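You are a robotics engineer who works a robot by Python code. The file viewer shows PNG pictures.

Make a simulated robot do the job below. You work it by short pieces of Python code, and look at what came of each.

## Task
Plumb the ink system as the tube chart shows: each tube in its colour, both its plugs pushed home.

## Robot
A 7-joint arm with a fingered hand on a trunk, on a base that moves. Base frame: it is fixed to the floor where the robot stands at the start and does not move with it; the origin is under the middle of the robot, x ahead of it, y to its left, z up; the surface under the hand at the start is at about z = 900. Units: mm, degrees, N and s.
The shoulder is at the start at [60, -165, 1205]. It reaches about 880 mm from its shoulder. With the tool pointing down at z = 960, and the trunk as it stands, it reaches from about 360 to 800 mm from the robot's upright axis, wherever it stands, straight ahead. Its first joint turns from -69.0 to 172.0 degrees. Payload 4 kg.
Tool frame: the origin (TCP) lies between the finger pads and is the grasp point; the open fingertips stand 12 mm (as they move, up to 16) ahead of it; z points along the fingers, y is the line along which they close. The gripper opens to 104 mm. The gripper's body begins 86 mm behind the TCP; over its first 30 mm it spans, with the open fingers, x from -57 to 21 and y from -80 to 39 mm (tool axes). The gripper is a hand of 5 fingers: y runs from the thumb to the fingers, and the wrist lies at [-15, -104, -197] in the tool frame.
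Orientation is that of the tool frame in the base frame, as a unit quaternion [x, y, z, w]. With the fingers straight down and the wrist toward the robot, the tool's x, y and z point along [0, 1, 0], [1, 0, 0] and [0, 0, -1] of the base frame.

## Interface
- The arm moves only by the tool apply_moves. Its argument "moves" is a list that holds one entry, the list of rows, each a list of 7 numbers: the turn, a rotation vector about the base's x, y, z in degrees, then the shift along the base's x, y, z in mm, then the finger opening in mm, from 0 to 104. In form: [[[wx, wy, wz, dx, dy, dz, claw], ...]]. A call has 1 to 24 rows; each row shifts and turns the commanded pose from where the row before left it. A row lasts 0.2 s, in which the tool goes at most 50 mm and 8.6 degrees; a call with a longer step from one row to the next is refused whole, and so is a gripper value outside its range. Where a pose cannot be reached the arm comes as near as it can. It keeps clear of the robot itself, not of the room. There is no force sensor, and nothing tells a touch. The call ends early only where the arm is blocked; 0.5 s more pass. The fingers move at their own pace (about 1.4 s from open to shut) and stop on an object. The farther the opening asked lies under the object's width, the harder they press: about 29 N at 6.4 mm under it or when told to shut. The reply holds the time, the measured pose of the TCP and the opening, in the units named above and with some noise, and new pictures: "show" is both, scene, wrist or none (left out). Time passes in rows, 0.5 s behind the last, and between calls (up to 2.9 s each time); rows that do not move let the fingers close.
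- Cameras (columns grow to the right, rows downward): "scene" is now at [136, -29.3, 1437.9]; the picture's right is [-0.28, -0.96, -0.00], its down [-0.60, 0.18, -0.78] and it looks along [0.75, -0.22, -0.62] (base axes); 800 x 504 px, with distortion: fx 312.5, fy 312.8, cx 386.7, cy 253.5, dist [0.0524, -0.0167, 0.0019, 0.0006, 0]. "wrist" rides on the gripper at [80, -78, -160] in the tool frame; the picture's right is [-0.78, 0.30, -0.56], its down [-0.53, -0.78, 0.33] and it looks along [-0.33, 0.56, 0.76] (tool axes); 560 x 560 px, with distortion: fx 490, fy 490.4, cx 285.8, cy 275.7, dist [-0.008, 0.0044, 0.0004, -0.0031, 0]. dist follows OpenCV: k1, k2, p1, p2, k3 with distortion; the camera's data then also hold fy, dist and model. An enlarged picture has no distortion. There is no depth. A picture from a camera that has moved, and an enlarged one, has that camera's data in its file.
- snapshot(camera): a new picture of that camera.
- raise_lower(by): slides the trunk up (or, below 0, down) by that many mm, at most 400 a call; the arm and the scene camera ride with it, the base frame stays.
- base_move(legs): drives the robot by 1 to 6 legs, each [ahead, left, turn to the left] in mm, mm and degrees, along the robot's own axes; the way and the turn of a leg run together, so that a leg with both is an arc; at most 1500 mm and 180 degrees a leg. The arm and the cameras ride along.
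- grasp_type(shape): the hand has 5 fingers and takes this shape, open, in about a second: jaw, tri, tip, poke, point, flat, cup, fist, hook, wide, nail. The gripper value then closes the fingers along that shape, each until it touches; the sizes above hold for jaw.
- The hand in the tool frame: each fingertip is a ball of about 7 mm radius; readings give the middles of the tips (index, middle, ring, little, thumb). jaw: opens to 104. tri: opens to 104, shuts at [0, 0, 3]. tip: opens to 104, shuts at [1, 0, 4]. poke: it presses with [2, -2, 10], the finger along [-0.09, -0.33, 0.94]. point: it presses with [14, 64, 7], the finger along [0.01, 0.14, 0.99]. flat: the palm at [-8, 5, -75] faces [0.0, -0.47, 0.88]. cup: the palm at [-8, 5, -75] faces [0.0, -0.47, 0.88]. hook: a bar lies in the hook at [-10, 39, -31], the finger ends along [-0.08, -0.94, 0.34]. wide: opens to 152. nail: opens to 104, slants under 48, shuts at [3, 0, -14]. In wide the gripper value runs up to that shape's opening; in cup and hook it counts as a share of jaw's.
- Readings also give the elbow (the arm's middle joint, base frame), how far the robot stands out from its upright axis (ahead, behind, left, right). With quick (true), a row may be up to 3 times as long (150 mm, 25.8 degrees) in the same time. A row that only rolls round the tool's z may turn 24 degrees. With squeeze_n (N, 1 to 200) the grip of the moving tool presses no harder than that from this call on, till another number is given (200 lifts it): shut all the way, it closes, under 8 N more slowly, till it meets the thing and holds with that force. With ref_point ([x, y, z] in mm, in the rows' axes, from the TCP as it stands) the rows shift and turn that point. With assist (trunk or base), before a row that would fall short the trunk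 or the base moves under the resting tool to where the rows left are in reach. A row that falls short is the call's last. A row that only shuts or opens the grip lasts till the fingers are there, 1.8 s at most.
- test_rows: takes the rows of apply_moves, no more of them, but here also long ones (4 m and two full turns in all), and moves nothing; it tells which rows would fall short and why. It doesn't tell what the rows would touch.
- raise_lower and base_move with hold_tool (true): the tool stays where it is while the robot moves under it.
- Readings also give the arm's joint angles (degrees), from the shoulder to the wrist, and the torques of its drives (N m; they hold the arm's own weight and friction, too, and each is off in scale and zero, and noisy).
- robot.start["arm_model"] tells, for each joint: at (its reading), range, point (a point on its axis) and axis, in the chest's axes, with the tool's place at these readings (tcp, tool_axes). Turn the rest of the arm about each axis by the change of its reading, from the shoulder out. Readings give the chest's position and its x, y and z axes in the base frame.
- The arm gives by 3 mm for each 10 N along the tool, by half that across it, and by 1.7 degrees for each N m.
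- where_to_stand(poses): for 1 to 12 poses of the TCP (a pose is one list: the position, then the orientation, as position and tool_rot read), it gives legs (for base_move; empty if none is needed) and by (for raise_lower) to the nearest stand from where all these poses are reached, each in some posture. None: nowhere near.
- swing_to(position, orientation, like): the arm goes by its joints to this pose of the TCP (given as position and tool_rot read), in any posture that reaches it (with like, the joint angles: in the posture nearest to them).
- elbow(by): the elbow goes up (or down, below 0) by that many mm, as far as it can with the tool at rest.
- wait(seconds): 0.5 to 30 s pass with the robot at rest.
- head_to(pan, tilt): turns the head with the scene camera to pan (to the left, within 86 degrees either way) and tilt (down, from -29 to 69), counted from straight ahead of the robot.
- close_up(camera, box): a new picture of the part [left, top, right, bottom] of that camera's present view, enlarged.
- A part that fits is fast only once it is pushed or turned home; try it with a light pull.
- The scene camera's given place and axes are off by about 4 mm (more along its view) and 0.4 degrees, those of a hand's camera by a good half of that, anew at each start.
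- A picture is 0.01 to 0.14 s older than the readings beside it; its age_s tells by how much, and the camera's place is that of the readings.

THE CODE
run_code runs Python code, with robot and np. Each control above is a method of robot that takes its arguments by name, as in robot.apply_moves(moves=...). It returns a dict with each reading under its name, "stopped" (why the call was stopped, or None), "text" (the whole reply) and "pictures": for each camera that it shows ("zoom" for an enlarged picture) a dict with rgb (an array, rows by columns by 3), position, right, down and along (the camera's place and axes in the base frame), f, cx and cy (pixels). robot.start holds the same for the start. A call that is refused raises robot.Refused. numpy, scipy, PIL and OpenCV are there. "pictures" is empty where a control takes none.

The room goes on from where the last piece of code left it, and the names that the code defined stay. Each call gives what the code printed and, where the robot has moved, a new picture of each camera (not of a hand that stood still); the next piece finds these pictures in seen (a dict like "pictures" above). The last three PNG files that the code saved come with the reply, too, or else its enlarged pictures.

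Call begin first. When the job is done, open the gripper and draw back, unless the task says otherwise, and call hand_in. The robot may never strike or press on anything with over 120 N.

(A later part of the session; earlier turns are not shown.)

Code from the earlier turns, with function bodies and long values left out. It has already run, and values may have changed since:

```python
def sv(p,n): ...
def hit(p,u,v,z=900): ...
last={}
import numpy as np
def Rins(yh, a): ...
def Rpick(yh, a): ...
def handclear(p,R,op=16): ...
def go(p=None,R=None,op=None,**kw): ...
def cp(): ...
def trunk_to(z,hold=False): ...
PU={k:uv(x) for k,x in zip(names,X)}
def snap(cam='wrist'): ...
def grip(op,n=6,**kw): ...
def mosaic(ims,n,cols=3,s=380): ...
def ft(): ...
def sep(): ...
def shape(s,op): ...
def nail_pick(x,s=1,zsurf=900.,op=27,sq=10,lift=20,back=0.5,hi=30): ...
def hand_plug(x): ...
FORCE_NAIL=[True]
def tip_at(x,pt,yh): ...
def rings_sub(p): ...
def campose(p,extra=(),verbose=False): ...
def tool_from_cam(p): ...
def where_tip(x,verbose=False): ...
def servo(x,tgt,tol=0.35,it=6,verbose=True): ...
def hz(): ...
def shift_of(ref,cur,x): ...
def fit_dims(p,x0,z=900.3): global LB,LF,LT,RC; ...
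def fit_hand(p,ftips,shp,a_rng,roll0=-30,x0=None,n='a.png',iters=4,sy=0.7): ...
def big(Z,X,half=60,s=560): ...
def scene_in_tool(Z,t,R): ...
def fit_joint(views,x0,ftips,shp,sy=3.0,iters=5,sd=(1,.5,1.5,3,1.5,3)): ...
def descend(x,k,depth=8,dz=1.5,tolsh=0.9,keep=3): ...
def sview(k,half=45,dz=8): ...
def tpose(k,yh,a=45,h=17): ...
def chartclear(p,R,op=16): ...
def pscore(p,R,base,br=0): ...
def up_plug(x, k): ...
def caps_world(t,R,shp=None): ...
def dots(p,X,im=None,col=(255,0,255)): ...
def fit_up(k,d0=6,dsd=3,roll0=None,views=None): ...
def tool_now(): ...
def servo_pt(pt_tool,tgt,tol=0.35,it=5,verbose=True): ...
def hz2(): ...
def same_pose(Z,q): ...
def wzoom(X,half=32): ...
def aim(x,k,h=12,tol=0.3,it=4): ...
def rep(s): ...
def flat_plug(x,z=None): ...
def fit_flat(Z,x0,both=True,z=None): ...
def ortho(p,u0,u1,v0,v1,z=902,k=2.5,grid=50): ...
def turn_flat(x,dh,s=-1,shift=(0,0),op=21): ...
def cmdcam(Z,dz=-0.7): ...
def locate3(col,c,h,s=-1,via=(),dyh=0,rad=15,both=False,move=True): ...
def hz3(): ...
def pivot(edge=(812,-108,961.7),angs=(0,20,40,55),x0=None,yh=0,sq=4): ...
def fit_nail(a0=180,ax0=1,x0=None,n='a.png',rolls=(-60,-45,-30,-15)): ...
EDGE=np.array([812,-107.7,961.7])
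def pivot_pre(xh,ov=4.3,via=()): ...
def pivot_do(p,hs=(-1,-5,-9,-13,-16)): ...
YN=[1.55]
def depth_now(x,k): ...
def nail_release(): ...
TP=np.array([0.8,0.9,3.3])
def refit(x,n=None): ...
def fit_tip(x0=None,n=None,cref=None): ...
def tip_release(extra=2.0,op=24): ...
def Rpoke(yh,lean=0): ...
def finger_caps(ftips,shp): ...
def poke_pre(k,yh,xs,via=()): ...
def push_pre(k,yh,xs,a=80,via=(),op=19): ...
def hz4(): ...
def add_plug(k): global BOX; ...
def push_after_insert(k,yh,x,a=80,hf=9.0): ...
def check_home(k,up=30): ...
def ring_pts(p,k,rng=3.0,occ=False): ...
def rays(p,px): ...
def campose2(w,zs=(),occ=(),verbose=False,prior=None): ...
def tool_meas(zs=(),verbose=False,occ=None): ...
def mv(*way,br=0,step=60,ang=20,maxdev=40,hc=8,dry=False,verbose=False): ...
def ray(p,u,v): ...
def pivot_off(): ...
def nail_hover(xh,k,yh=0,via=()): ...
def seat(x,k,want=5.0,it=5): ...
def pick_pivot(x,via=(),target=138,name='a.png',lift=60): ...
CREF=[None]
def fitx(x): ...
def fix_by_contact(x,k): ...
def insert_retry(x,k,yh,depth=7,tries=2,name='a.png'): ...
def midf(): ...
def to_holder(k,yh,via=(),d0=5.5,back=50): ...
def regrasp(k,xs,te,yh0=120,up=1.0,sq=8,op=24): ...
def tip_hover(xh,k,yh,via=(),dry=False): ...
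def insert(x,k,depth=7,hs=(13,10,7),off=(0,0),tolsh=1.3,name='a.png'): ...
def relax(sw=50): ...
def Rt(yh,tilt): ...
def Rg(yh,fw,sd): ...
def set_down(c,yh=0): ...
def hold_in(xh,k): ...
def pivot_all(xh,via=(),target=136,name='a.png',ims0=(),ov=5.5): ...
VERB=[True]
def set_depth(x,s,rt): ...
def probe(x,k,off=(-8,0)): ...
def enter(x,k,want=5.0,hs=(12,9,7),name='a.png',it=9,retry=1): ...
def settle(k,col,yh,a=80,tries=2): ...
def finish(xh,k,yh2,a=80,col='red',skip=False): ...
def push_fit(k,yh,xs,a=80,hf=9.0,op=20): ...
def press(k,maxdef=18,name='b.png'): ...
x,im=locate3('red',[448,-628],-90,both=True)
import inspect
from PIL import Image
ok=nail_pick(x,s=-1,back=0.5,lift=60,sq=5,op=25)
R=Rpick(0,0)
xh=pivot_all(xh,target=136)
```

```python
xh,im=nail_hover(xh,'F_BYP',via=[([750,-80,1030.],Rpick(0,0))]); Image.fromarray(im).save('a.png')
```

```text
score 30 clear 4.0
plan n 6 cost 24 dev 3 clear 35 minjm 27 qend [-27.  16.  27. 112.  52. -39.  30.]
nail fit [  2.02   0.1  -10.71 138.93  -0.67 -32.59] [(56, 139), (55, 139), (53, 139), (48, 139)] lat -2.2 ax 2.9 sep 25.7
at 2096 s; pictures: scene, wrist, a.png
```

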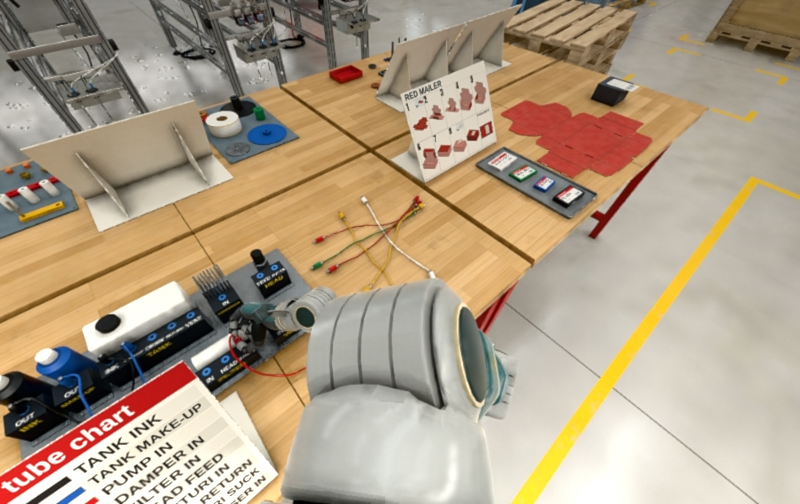

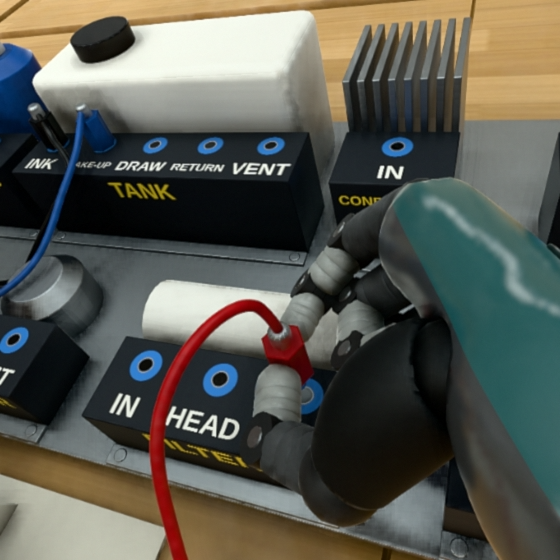

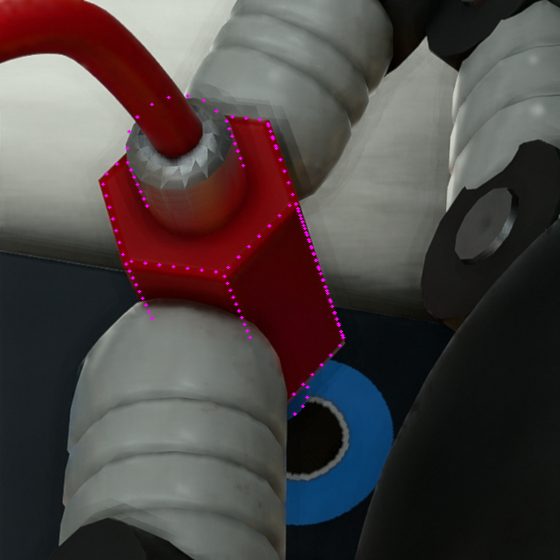

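```python
xh,ok=enter(xh,'F_BYP'); print(ok)
if ok:
    nail_release()
    mv(([640,-20,1060.],Rpick(20,0)),([540,-130,1060.],Rpick(60,0))); ortho(snap(),400,720,-280,140,k=2.2)
```

```text
bias [-1.54 -1.27 -1.43] sd [0.24 0.33 0.24] n 8.2 tilt [-0.19 -0.08]
  h 4 [-0.43  0.56  3.85] 7.6
  h 3 [-0.38  0.55  3.26] 7.6
nail fit [  2.17  -0.03 -11.05 141.1   -2.42 -31.78] [(56, 141), (54, 140), (52, 140), (51, 140)] lat -2.1 ax 2.5 sep 25.8
  tip [-0.7  -0.93 -1.27] depth 2.6 tilt [-1.9 -2.2] slip 0.3 defl 0.3 7.3
nail fit [  2.11   0.22 -11.21 138.75  -0.01 -32.37] [(51, 139), (51, 139), (51, 139), (45, 141)] lat -1.9 ax 2.6 sep 25.0
  tip [ 0.06 -0.98 -1.38] depth 2.1 tilt [0.5 0.1] slip 0.4 defl 1.5 7.2
nail fit [  2.14   0.1  -11.34 138.88  -0.94 -29.74] [(52, 139), (52, 139), (51, 138), (51, 139)] lat -1.8 ax 2.4 sep 24.1
  tip [-0.23 -1.15 -2.32] depth 3.4 tilt [-0.4  0. ] slip 0.5 defl 1.9 7.2
nail fit [  2.22   0.08 -11.44 138.51  -1.32 -30.04] [(52, 139), (51, 139), (51, 138), (49, 138)] lat -1.8 ax 2.3 sep 24.1
  tip [-0.32 -1.21 -2.42] depth 3.6 tilt [-0.8  0.4] slip 0.6 defl 3.1 7.2
nail fit [  2.4    0.11 -11.59 138.5   -2.15 -29.96] [(51, 139), (50, 138), (50, 138), (46, 140)] lat -1.8 ax 2.1 sep 24.1
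  tip [-0.47 -1.22 -3.36] depth 4.7 tilt [-1.4  0.4] slip 0.9 defl 3.3 7.1
nail fit [  2.47   0.15 -11.56 138.41  -1.45 -30.45] [(52, 138), (52, 139), (52, 139), (50, 138)] lat -1.8 ax 2.1 sep 24.1
  tip [-0.24 -1.05 -3.96] depth 4.9 tilt [-0.7  0.2] slip 0.9 defl 4.0 6.8
nail fit [  2.25   0.07 -11.39 138.6   -2.77 -29.79] [(49, 139), (49, 138), (48, 138), (47, 137)] lat -1.8 ax 2.3 sep 24.1
  tip [-0.68 -1.26 -4.75] depth 6.2 tilt [-1.9 -0.1] slip 0.6 defl 4.9 6.8
True
plan n 6 cost 191 dev 4 clear 66 minjm 7 qend [-47.  11.  63. 133.  75. -82. -47.]
at 2116 s; pictures: scene, wrist, a.png
```

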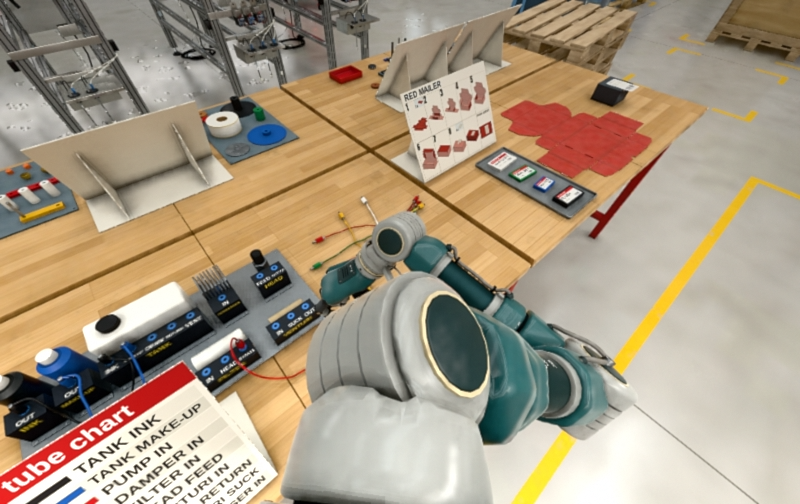

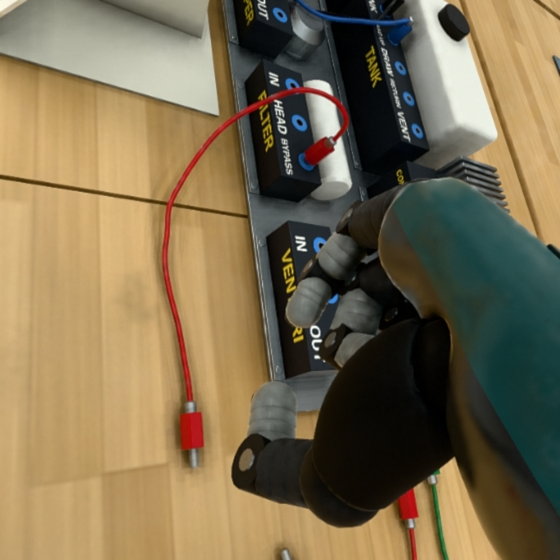

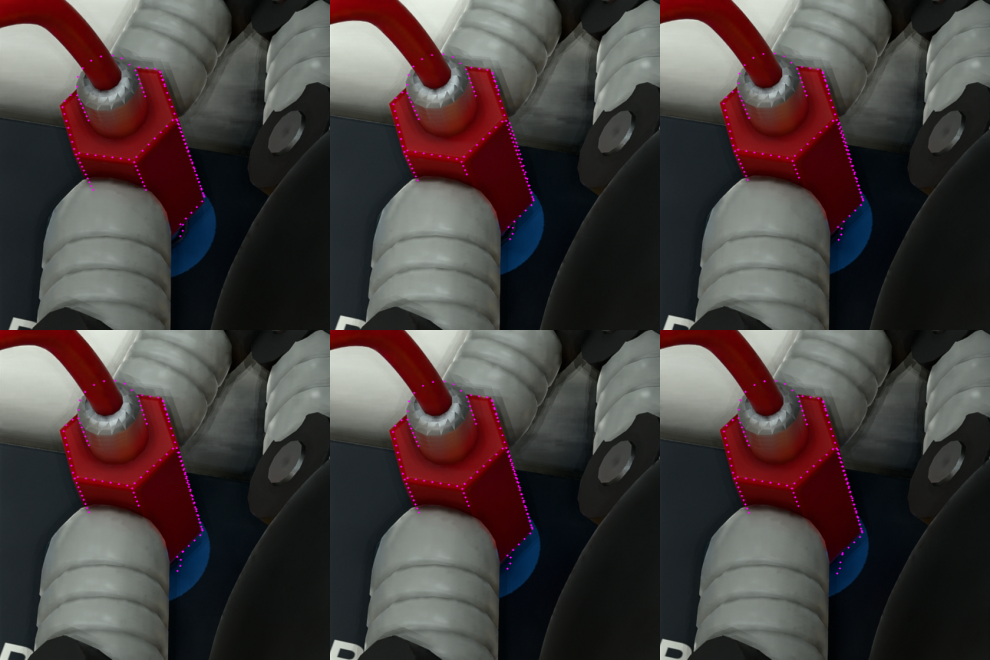

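```python
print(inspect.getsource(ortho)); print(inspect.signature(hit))
o=ortho(snap(),400,720,-280,140,k=2.2); print(type(o))
try: sv(o,'a.png')
except Exception as e: print(e)
```

```text
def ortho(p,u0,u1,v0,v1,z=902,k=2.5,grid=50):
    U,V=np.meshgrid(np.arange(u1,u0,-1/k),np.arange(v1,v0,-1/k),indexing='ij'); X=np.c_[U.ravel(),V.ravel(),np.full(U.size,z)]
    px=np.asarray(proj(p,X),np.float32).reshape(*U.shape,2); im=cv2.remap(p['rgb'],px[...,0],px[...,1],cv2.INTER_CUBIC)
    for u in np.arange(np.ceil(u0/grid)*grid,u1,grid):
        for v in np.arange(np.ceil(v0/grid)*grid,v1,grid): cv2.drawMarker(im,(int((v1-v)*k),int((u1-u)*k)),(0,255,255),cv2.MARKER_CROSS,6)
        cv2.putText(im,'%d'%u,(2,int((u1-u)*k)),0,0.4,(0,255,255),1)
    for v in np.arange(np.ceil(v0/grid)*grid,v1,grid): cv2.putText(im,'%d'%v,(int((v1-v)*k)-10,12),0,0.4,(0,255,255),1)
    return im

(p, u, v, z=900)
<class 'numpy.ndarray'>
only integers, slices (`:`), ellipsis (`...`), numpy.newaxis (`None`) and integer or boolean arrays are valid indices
at 2116 s; pictures: none, as the robot has not moved
```

```python
p=snap(); a=hit(p,192,430,907); b=hit(p,194,465,907); c=hit(p,190,402,907); h=np.degrees(np.arctan2(*(b-c)[1::-1])); print(a,h)
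shape('nail',25); FORCE_NAIL[0]=True; YN[0]=0.2
x,im=locate3('red',a[:2],h,both=True); print(x); Image.fromarray(im).save('a.png')
```

```text
[ 569.98 -143.51  907.  ] -90.49069172144523
plan n 4 cost 106 dev 1 clear 80 minjm 11 qend [-50.   5.  44. 131.  23. -57.  19.]
flat [ 572.41 -145.44  -90.4 ] [95, 70]
flat [ 572.16 -145.1   -90.35] [97]
flat [ 573.36 -145.09  -90.42] [94]
[ 572.64 -145.21  -90.39]
at 2123 s; pictures: scene, wrist, a.png
```

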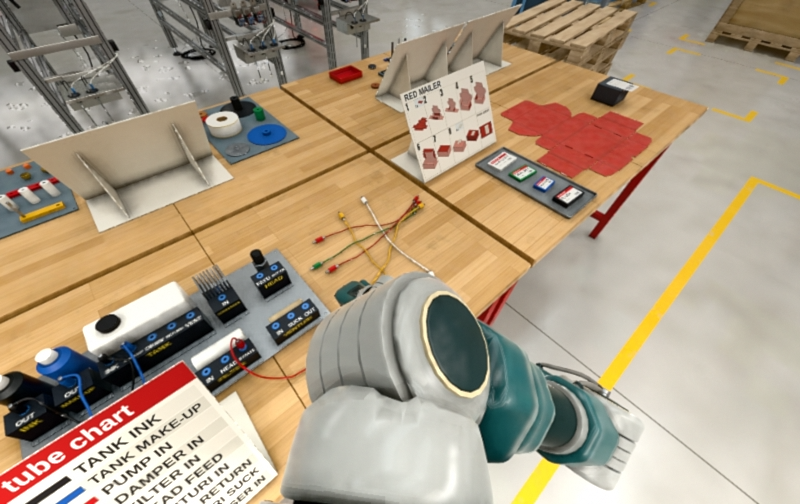

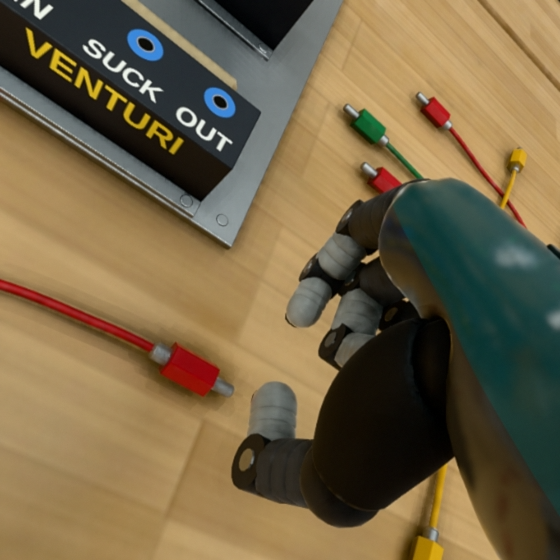

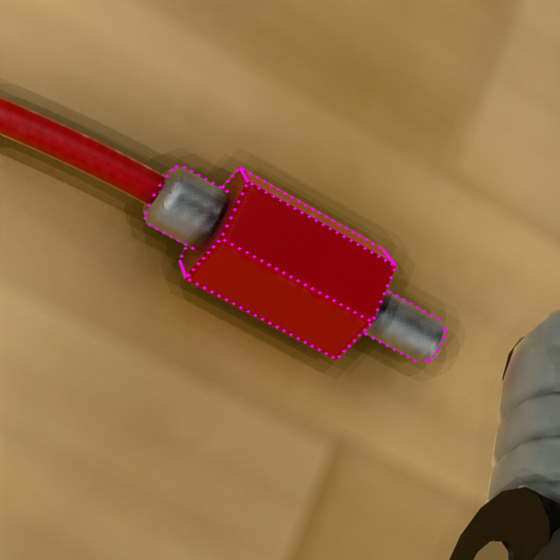

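```python
xh=pick_pivot(x,via=[([600,-150,1020.],Rpick(0,0)),([740,-150,1030.],Rpick(0,0))],target=136); print(xh,sep())
assert xh[3]<152
xh,im=nail_hover(xh,'V_OUT',via=[([760,-130,1030.],Rpick(0,0))]); Image.fromarray(im).save('b.png')
```

```text
nail F 3.5 sep 25.9 -> 24.9 [[4.2, 10.9, -13.2], [3.3, -14.0, -14.8]]
nail fit [  2.01   0.07  -9.56 182.61   1.52 -45.78] [(66, 183), (66, 183), (64, 182), (64, 183), (63, 182), (62, 179)] lat -4.8 ax 0.6 sep 24.9
plan n 7 cost 66 dev 1 clear 36 minjm 10 qend [-19.  39.  32.  98.  27. -65.  27.]
nail fit [  1.3    0.19  -9.07 182.81   2.74 -43.43] [(60, 183), (59, 186), (59, 186), (57, 185), (51, 182), (33, 182)] lat -5.3 ax 1.2 sep 25.2
 bias [-1.25  1.94 -1.32] 3 L 17.7 D 12.2 h0 4.6
nail fit [  0.17   0.18 -10.02 153.26   1.09 -37.89] [(57, 153), (57, 153), (57, 153), (57, 153), (51, 152), (34, 155)] lat -2.6 ax 4.3 sep 23.9
nail fit [ -0.08   0.26  -9.58 147.65   0.48 -37.82] [(52, 148), (51, 148), (51, 148), (50, 147), (48, 147), (30, 147)] lat -2.4 ax 5.0 sep 23.9
nail fit [  0.26   0.23 -11.28 139.96   0.55 -34.14] [(47, 140), (45, 140), (44, 140), (42, 138), (35, 134), (31, 134)] lat -0.7 ax 3.9 sep 23.9
nail fit [ -0.66   0.08 -10.75 134.45  -1.09 -36.48] [(43, 134), (41, 134), (41, 133), (37, 135), (36, 135), (32, 136)] lat -0.0 ax 5.0 sep 23.9
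nail fit [  0.25   0.18 -12.32 142.83   1.22 -38.3 ] [(57, 143), (56, 143), (56, 143), (56, 143), (46, 142), (39, 141)] lat -0.0 ax 3.2 sep 22.3
[  0.25   0.18 -12.32 142.83   1.22 -38.3 ] 22.299999999999997
 score 30 clear 11.0
plan n 6 cost 32 dev 3 clear 46 minjm 32 qend [-27.  11.  55. 100.  82. -60.  -2.]
nail fit [  0.08   0.04 -11.63 142.97  -2.57 -35.52] [(60, 143), (60, 143), (56, 143), (56, 142)] lat -0.5 ax 3.8 sep 22.6
at 2162 s; pictures: scene, wrist, a.png, b.png
```

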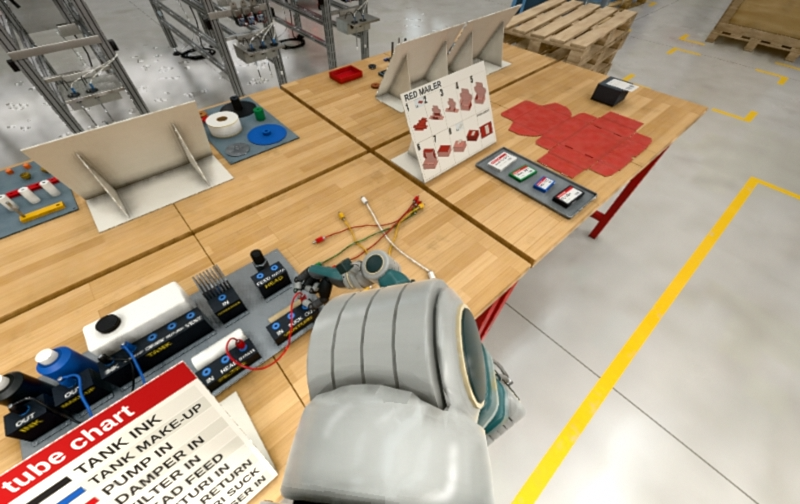

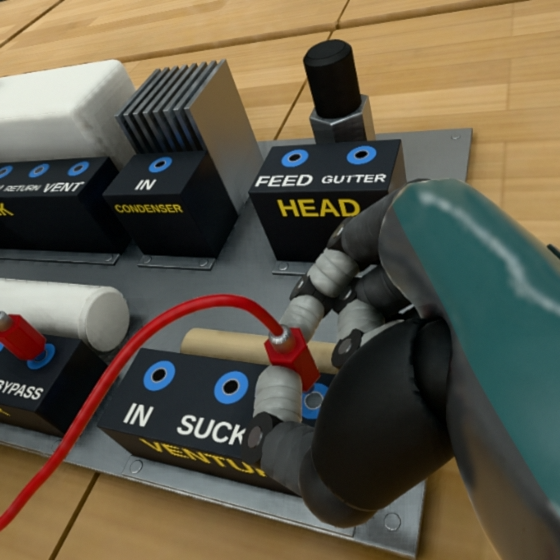

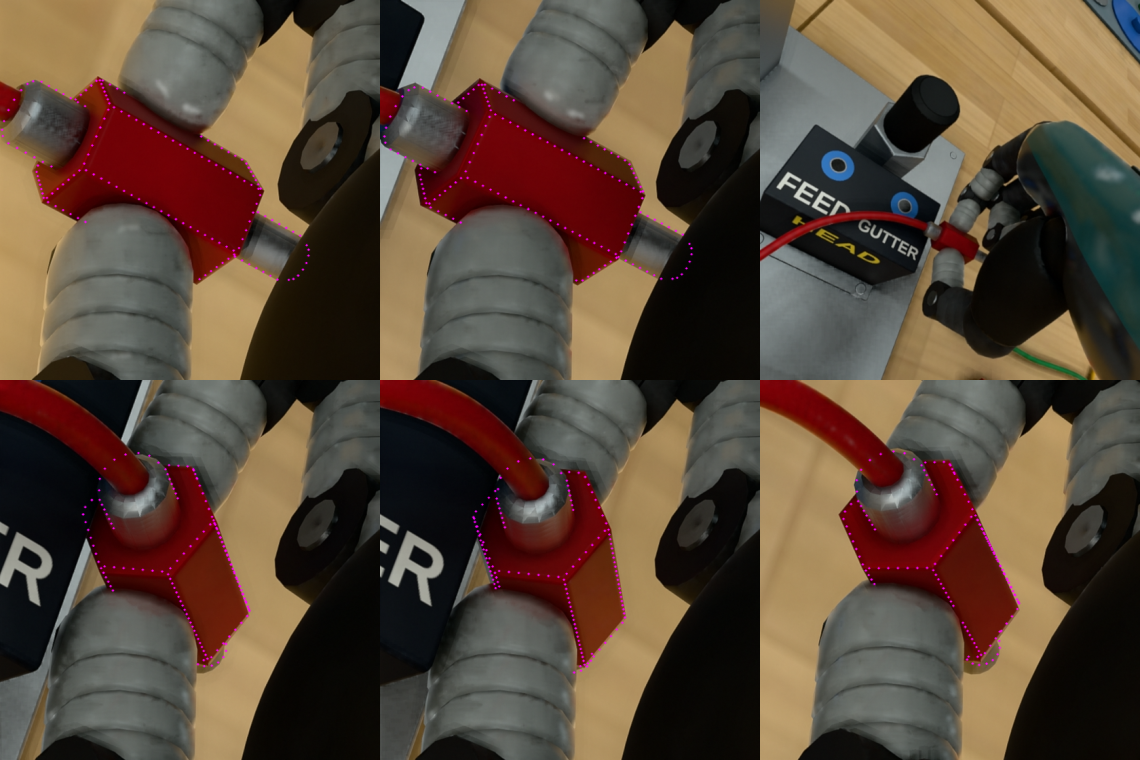

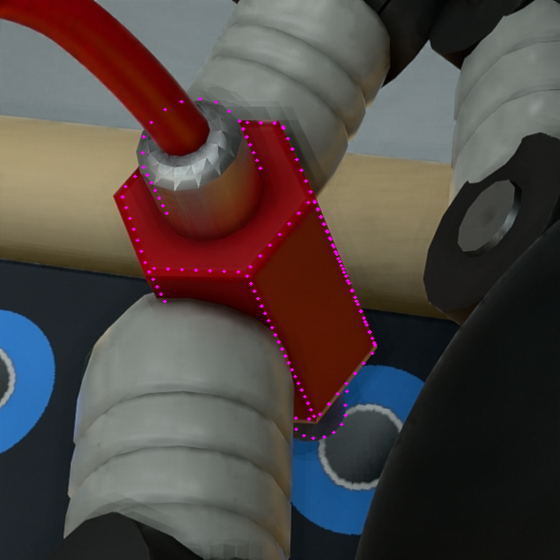

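```python
xh,ok=enter(xh,'V_OUT'); print(ok)
if ok:
    nail_release()
    xs,te,im=to_holder('V_OUT',120,via=[([670,-170,1050.],Rpick(30,0)),([640,-150,1060.],Rins(100,65))]); Image.fromarray(im).save('b.png'); print(xs,te)
```

```text
bias [-1.39 -1.2  -0.46] sd [0.41 0.11 0.15] n 8.4 tilt [-0.29 -0.19]
  h 4 [ 0.41 -0.21  5.  ] 7.6
nail fit [  0.05   0.27 -11.02 143.88   2.03 -33.64] [(55, 144), (53, 143), (42, 147), (38, 148)] lat -1.0 ax 4.2 sep 23.5
  tip [ 2.41  0.64 -1.37] depth -0.4 tilt [ 4.4 -1.1] slip -0.4 defl 0.8 7.9
nail fit [ -0.2    0.36 -10.5  143.55   2.77 -34.6 ] [(53, 144), (53, 144), (53, 144), (51, 142)] lat -1.3 ax 4.7 sep 23.5
  tip [ 2.88  0.69 -2.02] depth 0.2 tilt [ 5.2 -0.7] slip -0.9 defl 1.2 7.9
nail fit [  0.05   0.34 -10.63 142.87   2.54 -34.94] [(56, 143), (56, 143), (55, 143), (53, 142)] lat -1.3 ax 4.4 sep 23.5
  tip [ 2.86  0.67 -2.05] depth 0.3 tilt [ 5.  -0.1] slip -0.6 defl 1.4 7.9
nail fit [  0.41   0.21 -11.02 142.95   1.56 -34.36] [(53, 143), (52, 143), (52, 143), (52, 143)] lat -1.2 ax 3.9 sep 22.7
  tip [ 2.84  0.58 -1.78] depth 0.0 tilt [ 4.  -0.2] slip -0.1 defl 1.7 8.0
  rim
nail fit [  0.41  -0.45 -11.79 142.43   1.9  -34.81] [(55, 142), (54, 143), (54, 142), (54, 142)] lat -0.5 ax 3.4 sep 22.7
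 bias [-0.81 -0.65 -2.11] sd [0.39 0.19 0.45] n 8.3 tilt [-0.13  0.05]
  h 4 [-0.52  0.1   5.12] 7.7
nail fit [  0.99  -0.6  -12.9  141.16   1.57 -35.29] [(60, 141), (59, 141), (59, 141), (59, 141)] lat 0.0 ax 2.3 sep 22.6
  tip [-0.51 -1.15 -0.34] depth 1.8 tilt [-0.4  1.3] slip 1.1 defl 0.4 7.8
nail fit [  1.4   -0.56 -13.2  141.83   1.01 -34.94] [(63, 142), (63, 142), (62, 142), (61, 142)] lat 0.0 ax 1.8 sep 22.6
  tip [-0.22 -0.83 -0.78] depth 1.7 tilt [-1.   0.6] slip 1.6 defl 0.9 7.9
nail fit [  1.45  -0.55 -13.19 142.17   1.54 -36.23] [(61, 142), (61, 143), (61, 143), (60, 142)] lat -0.1 ax 1.7 sep 22.6
  tip [-0.5  -0.79 -1.95] depth 3.1 tilt [-0.4  0.3] slip 1.7 defl 1.1 7.8
nail fit [  1.47  -0.51 -13.31 142.21   1.05 -35.44] [(63, 142), (63, 142), (63, 143), (63, 142)] lat 0.0 ax 1.7 sep 22.6
  tip [-0.45 -0.98 -2.12] depth 3.4 tilt [-0.8  0.2] slip 1.8 defl 2.2 7.6
nail fit [  1.85  -0.54 -13.62 142.83   1.43 -34.93] [(65, 143), (64, 143), (64, 143), (64, 143)] lat 0.0 ax 1.2 sep 22.6
  tip [-0.37 -0.95 -2.83] depth 3.9 tilt [-0.4 -0.4] slip 2.3 defl 2.4 7.6
nail fit [  1.94  -0.53 -13.6  143.08   2.03 -35.54] [(64, 143), (64, 143), (64, 143), (62, 143)] lat -0.0 ax 1.1 sep 22.6
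  tip [-0.4  -0.71 -4.18] depth 5.1 tilt [ 0.2 -0.7] slip 2.3 defl 2.4 7.4
True
plan n 10 cost 44 dev 1 clear 65 minjm 25 qend [ -35.   26.   56.  109.   89.  -90. -117.]
standing V_OUT [-0.16  0.12  5.5   1.53 -2.72 20.96] [70, 70, 70, 66] rings 3.1 tool err [-0.45 -0.14 -1.29]
[-0.16  0.12  5.5   1.53 -2.72 20.96] [-0.45 -0.14 -1.29]
at 2196 s; pictures: scene, wrist, a.png, b.png
```

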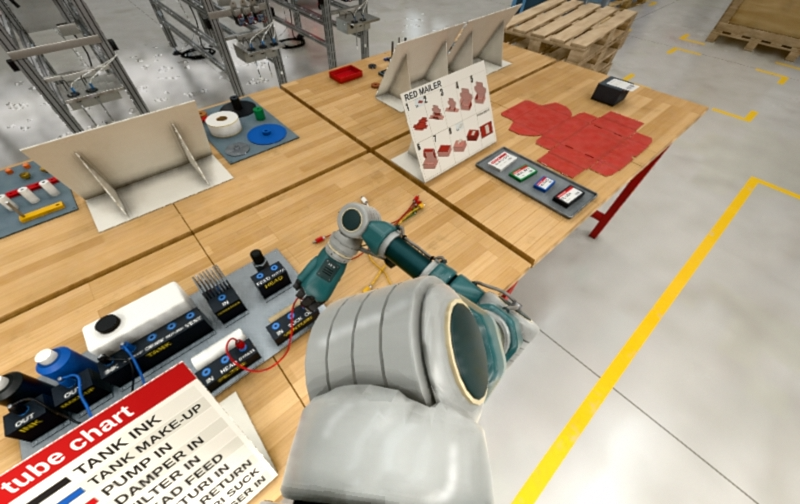

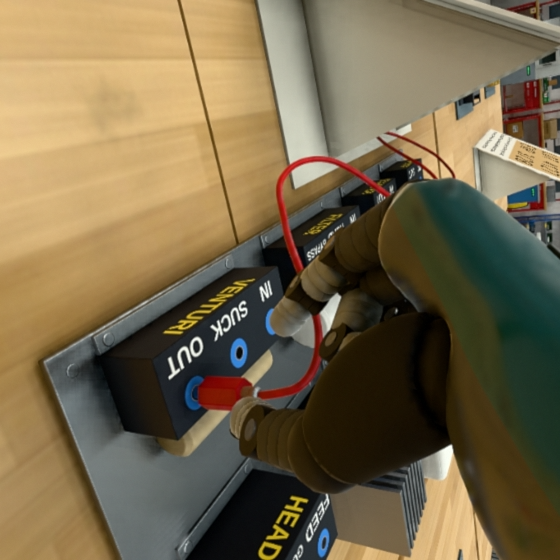

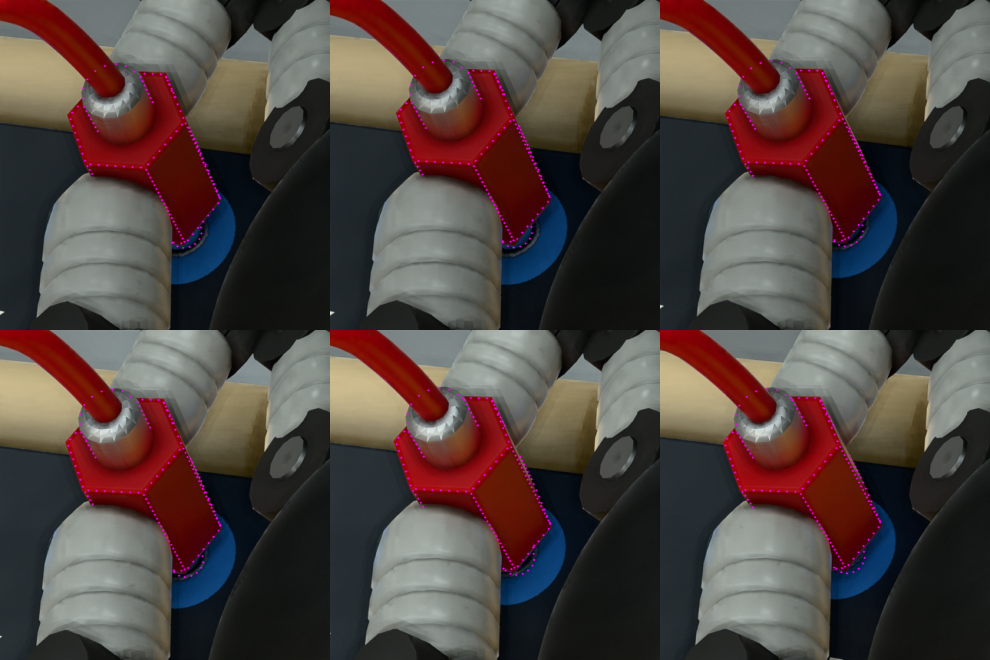

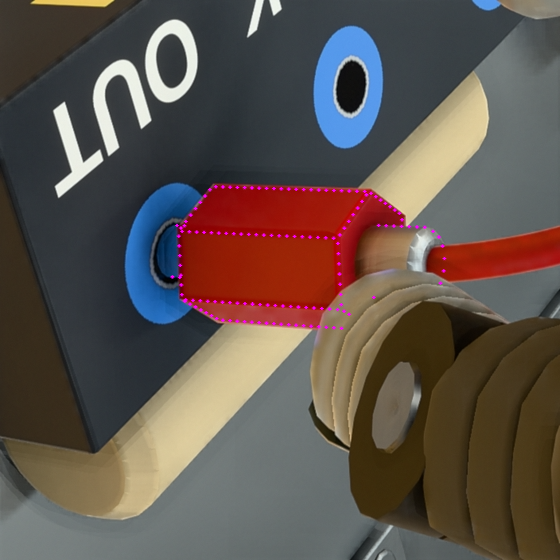

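```python
xh,ims=regrasp('V_OUT',xs,te); print(xh,sep())
xh,im=tip_hover(xh,'T_DRAW',103,via=[(700,-70,1080,115),(770,90,1100,108)]); mosaic(ims[-2:]+[im],'a.png')
```

```text
standing V_OUT [-0.17  0.16  5.64  0.05 -3.46 20.01] [89, 88, 88, 87] rings 1.7 tool err [ 1.13 -0.86 -0.26]
 off [-0.03  0.01 -0.  ]
 yh 129 b [ 0.96 -0.75 -0.93] 4 sep 25.0 25.0 2.5
tip fit [ 1.36  0.52  4.6  58.23 -4.22 27.43] [(78, 58), (78, 61), (76, 61), (75, 62), (75, 62)] ax 1.4 sep 25.0
 out [-0.4   0.01 13.61] [ 1.32 -4.29] 3.1
[ 1.36  0.52  4.6  58.23 -4.22 27.43] 25.0
 score 30 clear 7.1
plan n 8 cost 33 dev 1 clear 33 minjm 29 qend [ 14.  34.   3.  88.  59. -61. -77.]
tip fit [ 1.16  0.44  4.2  59.17 -5.88 26.21] [(80, 59), (77, 61), (77, 62)] ax 1.0 sep 25.5
at 2222 s; pictures: scene, wrist, a.png
```

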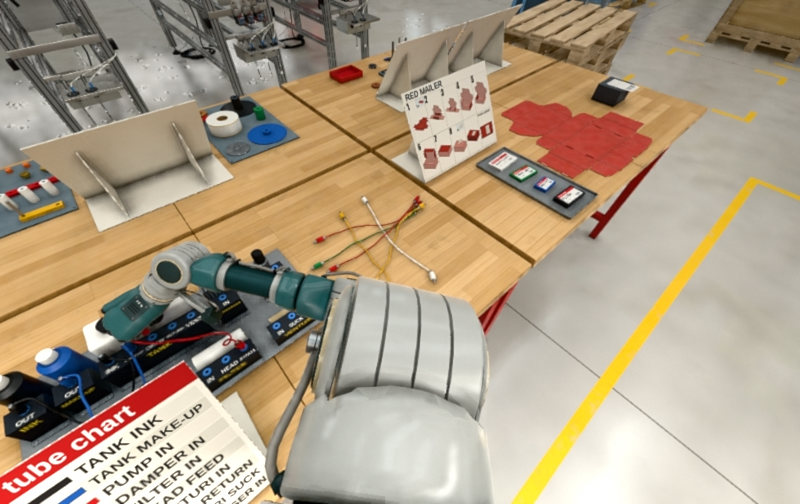

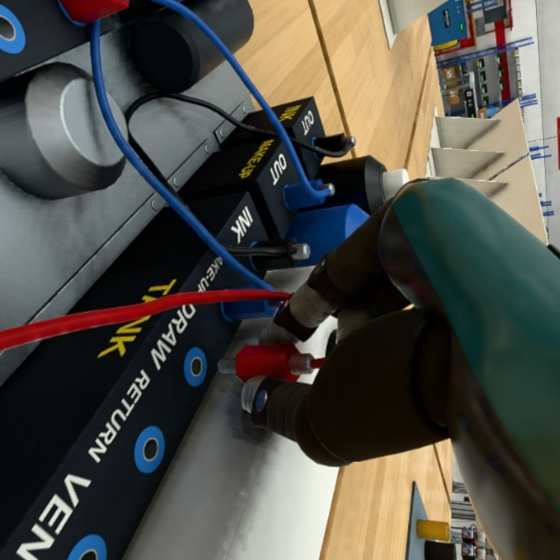

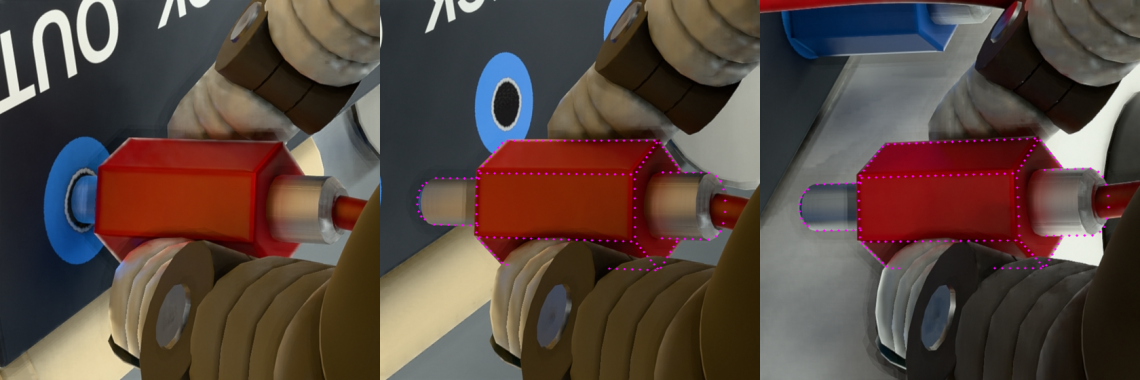

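```python
a=robot.close_up(camera='scene',box=[80,270,280,396])['pictures']['zoom']['rgb']; b=robot.close_up(camera='wrist',box=[220,220,420,420])['pictures']['zoom']['rgb']
Image.fromarray(a).save('a.png'); Image.fromarray(b).save('b.png')
```

```text
at 2222 s; pictures: a.png, b.png
```

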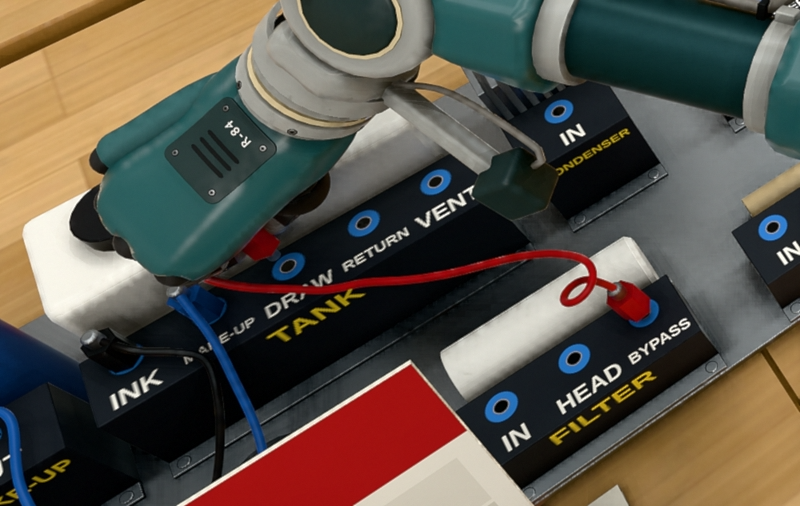

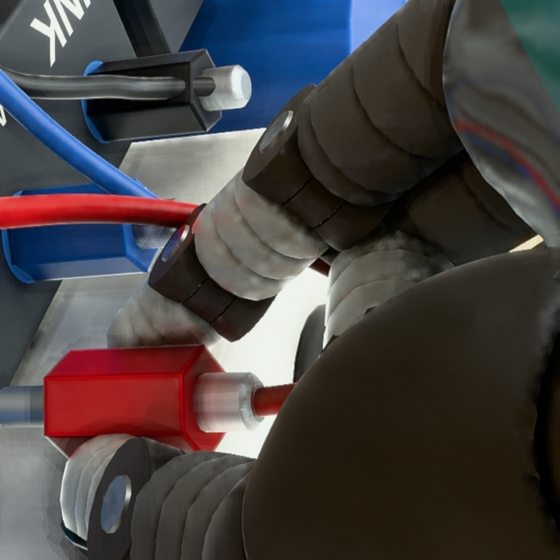

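```python
print(finish(xh,'T_DRAW',95,80,'red'))
```

```text
bias [-1.74 -1.29 -1.67] sd [0.12 0.03 0.2 ] n 4.4 tilt [-0.2   0.03]
  h 4 [-0.19  1.11  4.44] 4.0
  h 3 [0.04 0.56 3.55] 4.0
  tip [-0.08 -0.56  0.82] depth -0.6 tilt [-0.9 -0.6] slip -0.3 defl 3.0 3.9
  rim
 bias [-0.9  -0.34 -1.53] sd [0.19 0.31 0.3 ] n 4.6 tilt [-0.19  0.1 ]
  h 4 [0.5  0.43 4.17] 3.6
  tip [-0.41 -0.06 -0.63] depth 0.8 tilt [ 1.9 -1.3] slip 1.0 defl 0.2 4.2
  tip [ 0.21  0.05 -1.26] depth 1.2 tilt [ 2.5 -0.7] slip 1.3 defl 0.7 3.9
  tip [ 0.4   0.52 -1.45] depth 1.2 tilt [ 1.1 -0.9] slip 1.7 defl 1.6 4.2
  rim
NOT IN
False
at 2234 s; pictures: scene, wrist, a.png
```

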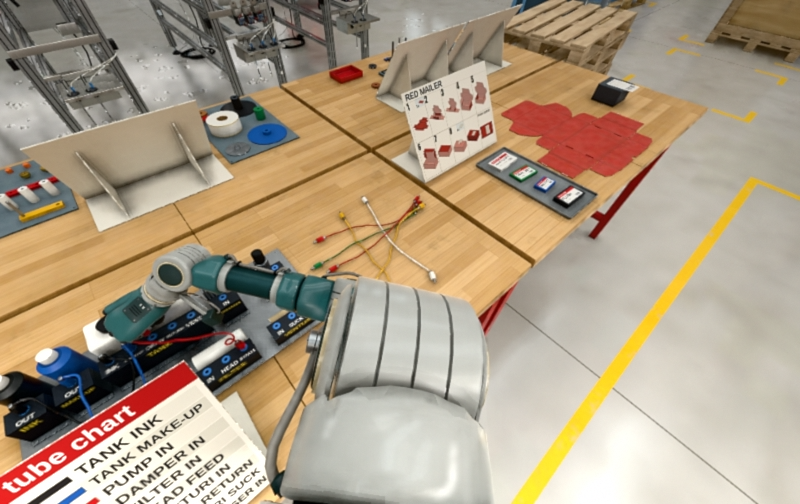

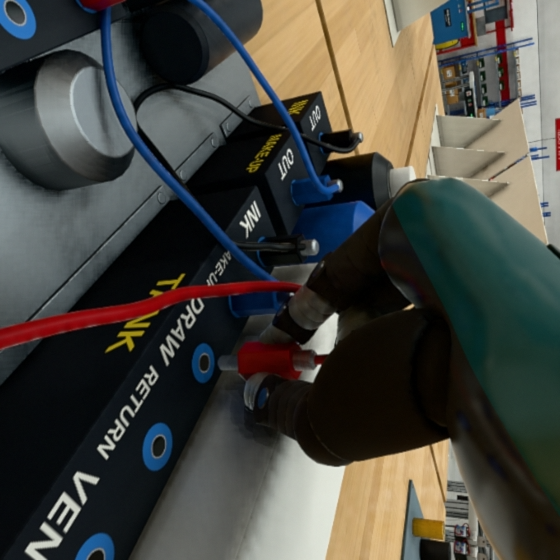

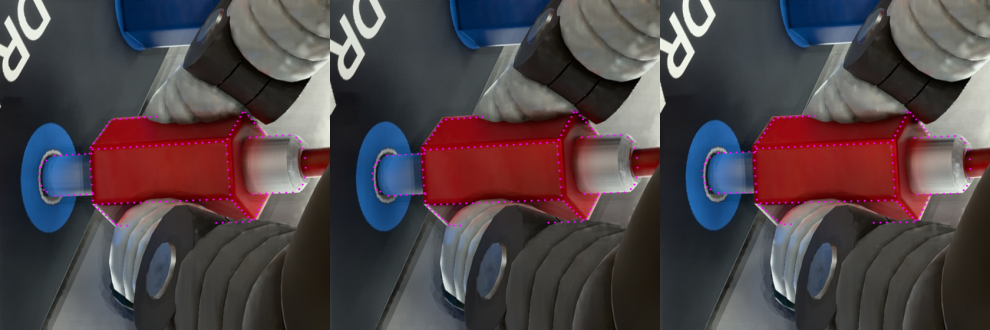

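```python
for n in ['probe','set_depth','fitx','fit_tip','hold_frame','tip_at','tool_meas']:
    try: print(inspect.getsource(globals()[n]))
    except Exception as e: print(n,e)
VERB[0]=True; xh,im=fitx(xh); Image.fromarray(im).save('a.png')
```

```text
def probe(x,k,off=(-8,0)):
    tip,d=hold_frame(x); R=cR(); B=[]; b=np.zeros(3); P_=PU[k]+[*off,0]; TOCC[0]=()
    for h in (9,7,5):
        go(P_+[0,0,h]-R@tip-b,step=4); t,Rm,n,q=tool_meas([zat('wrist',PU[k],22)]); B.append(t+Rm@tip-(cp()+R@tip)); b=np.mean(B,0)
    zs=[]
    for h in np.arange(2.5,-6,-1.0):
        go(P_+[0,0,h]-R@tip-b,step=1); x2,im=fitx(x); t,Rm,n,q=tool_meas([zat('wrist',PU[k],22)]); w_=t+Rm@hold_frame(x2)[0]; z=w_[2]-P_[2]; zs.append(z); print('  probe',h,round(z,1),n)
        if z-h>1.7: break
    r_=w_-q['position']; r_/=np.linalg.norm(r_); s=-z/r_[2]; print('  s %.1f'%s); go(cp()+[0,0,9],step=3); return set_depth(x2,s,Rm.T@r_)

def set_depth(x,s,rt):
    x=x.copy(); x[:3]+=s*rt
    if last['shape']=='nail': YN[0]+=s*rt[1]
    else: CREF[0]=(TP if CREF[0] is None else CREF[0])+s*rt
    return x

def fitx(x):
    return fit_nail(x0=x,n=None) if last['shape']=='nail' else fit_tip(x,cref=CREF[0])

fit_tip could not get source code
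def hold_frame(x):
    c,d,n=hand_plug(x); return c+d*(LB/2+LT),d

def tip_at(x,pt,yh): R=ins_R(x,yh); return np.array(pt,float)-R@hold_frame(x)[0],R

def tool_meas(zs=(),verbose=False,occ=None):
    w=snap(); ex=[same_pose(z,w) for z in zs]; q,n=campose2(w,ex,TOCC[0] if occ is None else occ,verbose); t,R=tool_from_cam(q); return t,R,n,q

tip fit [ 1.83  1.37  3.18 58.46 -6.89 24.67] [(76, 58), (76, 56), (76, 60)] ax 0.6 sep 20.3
at 2234 s; pictures: a.png
```

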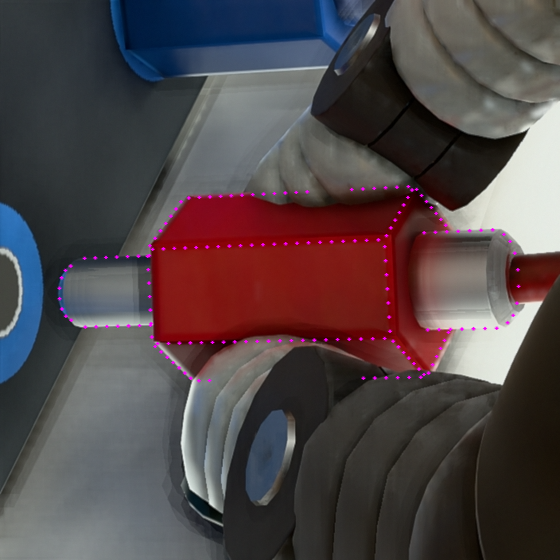

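```python
print(ft(),last['opening'],CREF[0],TP)
grip(0,2); print(ft(),last['opening'],sep())
VERB[0]=False
xh=probe(xh,'T_DRAW'); print(xh,CREF[0],sep()); xh,im=fitx(xh); print(xh); Image.fromarray(im).save('a.png')
```

```text
[[0.5, 9.0, 4.9], [-1.6, -11.3, 2.8]] 2.7 [0.97 0.71 2.89] [0.8 0.9 3.3]
[[0.5, 9.0, 4.9], [-1.6, -11.3, 2.8]] 2.7 20.3
  probe 2.5 2.4 4.6
  probe 1.5 3.0 4.8
  probe 0.5 1.4 4.6
  probe -0.5 1.4 4.6
  s 2.6
[ 0.43  2.42  4.87 58.42 -6.7  23.87] [0.12 1.69 5.17] 20.2
[ 0.33  2.33  4.92 56.69 -8.68 25.22]
at 2240 s; pictures: scene, wrist, a.png
```

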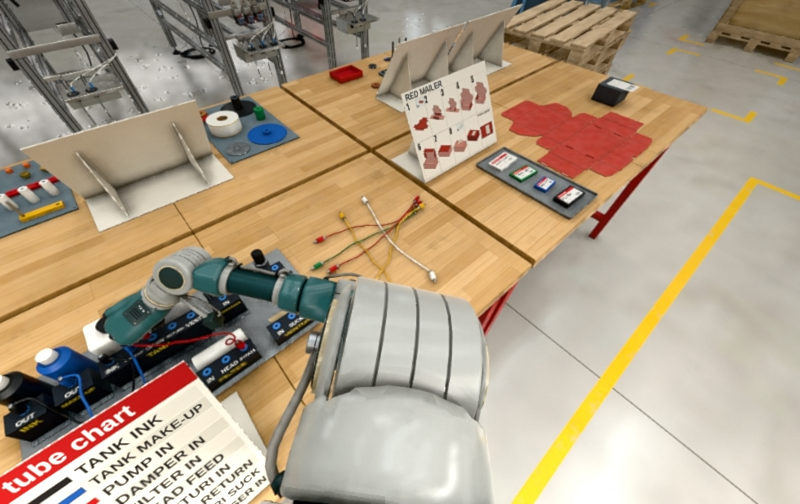

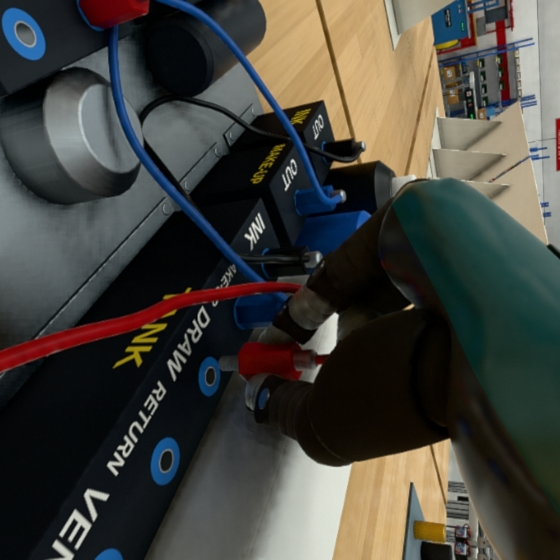

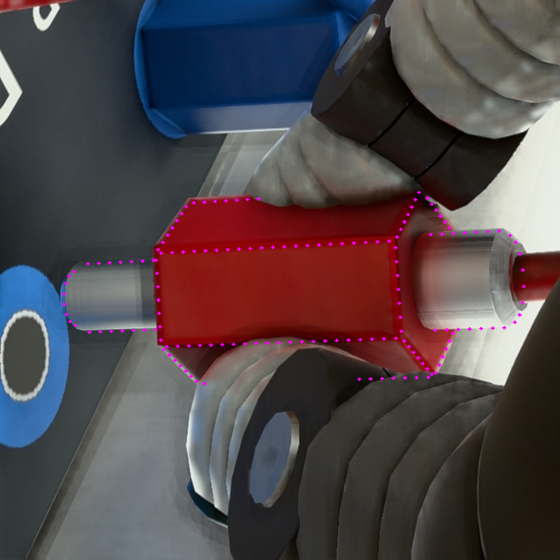

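```python
k='T_DRAW'; p,R=tip_at(xh,PU[k]+[0,0,13],103); go(p,R,step=4); xh,im=fitx(xh); p,R=tip_at(xh,PU[k]+[0,0,13],103); go(p,R,step=4); print(xh, handclear(p-[0,0,19],R,13).min())
xh,ok=enter(xh,k,want=4.5,retry=0); print(ok,sep())
```

```text
[ 0.67  2.36  4.85 58.72 -7.4  21.4 ] 7.325304025320634
 bias [-0.25 -1.07 -2.37] sd [0.13 0.39 0.48] n 4.3 tilt [-0.19  0.03]
  h 4 [0.01 0.95 5.18] 3.8
  h 3 [-0.64  0.35  3.87] 4.2
  h 2.2 [-0.46 -0.22  3.03] 4.2
  tip [ 0.15  0.14 -0.81] depth 0.7 tilt [0.3 0.1] slip -0.1 defl 1.1 3.9
  tip [-0.18 -0.2  -1.21] depth 1.3 tilt [-1.5  0.1] slip 0.7 defl 1.4 4.0
  tip [ 0.59  0.51 -1.85] depth 1.5 tilt [0.6 2. ] slip 0.7 defl 2.1 4.0
  tip [ 0.43  0.54 -2.49] depth 2.2 tilt [1.3 1.3] slip 1.0 defl 2.6 3.9
  tip [ 0.54  0.63 -4.74] depth 4.4 tilt [1.  0.4] slip 1.0 defl 1.7 3.6
  tip [ 0.54  0.52 -4.69] depth 4.4 tilt [1.8 0.3] slip 1.4 defl 2.8 3.9
  tip [ 0.03 -0.03 -5.39] depth 5.4 tilt [ 0.2 -0.8] slip 1.4 defl 3.5 3.9
True 18.6
at 2255 s; pictures: scene, wrist, a.png
```

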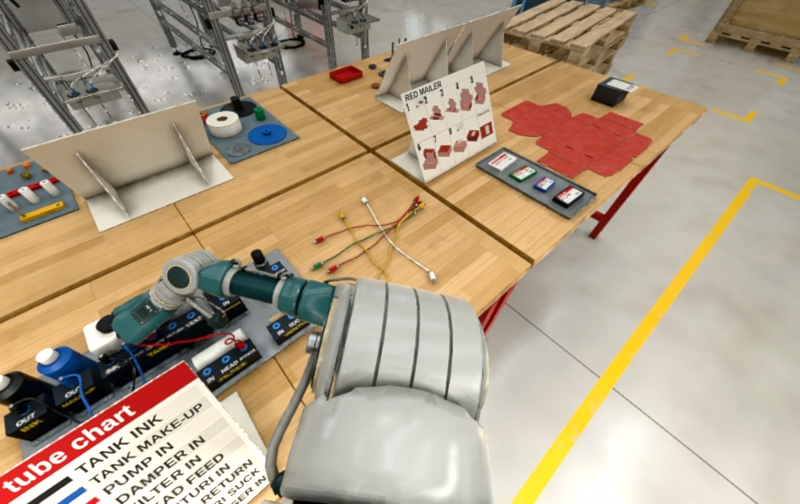

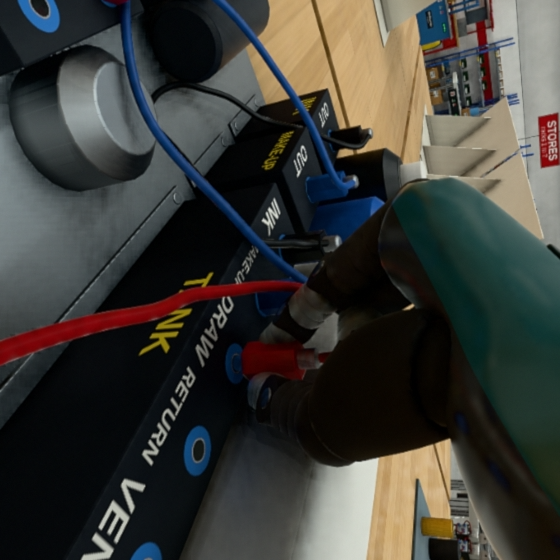

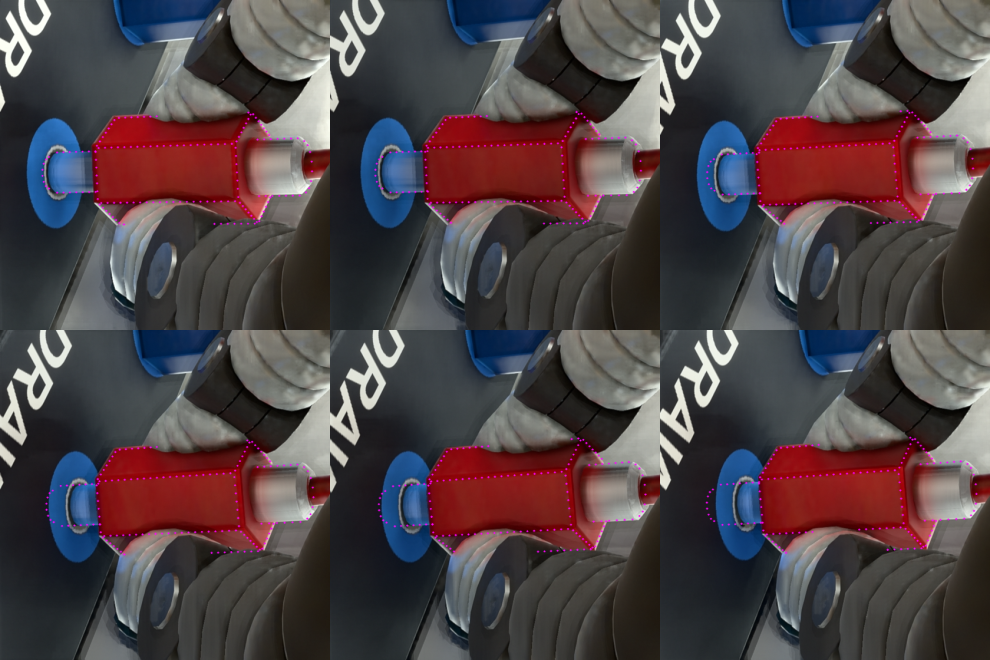

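```python
print(finish(xh,'T_DRAW',95,80,'red',skip=True))
```

```text
standing T_DRAW [ 0.07  0.28  5.84 -1.95 -5.93 39.81] [71, 69, 68, 41] rings 4.5 tool err [-0.44 -0.44 -0.74]
 bias [-0.25 -0.68 -1.36] 3
standing T_DRAW [ 0.3   0.16  5.76 -3.32 -2.62 38.57] [56, 55, 54, 52] rings 4.0 tool err [-0.38 -1.21 -0.53]
  ferrule x -1.9 y 0.2
standing T_DRAW [ 0.25  0.18  5.85 -4.1  -3.65 38.58] [62, 62, 61, 61] rings 3.6 tool err [-0.45 -0.12 -0.57]
  ferrule x -0.8 y -0.3
 press sep 17.8 4.2
   -3 [ 3.5  3.1 15.4] 3.5 defl 2.1 F 7.4 16.2
   -5.5 [ 3.   2.7 15.2] 3.8 defl 4.4 F 9.9 16.2
   -8 [ 1.5  1.5 13.8] 4.0 defl 5.5 F 7.3 16.2
   -10 [ 0.7  1.3 13.2] 4.0 defl 6.8 F 13.1 16.2
   -12 [0.1 1.  9.7] 3.5 defl 5.4 F 7.5 16.2
   -14 [0.1 0.5 9.5] 3.0 defl 7.2 F 10.4 15.6
   -16 [0.6 0.7 9.3] 3.6 defl 9.0 F 13.6 16.6
   -18 [1.1 0.9 8.9] 3.8 defl 10.6 F 17.2 15.8
home True
standing T_DRAW [ 0.13  0.06 10.63 -0.99 -3.68 38.95] [68, 68, 63, 62] rings 4.3 tool err [ 0.31 -1.04 -2.95]
DONE T_DRAW
True
at 2279 s; pictures: scene, wrist, b.png, c.png
```

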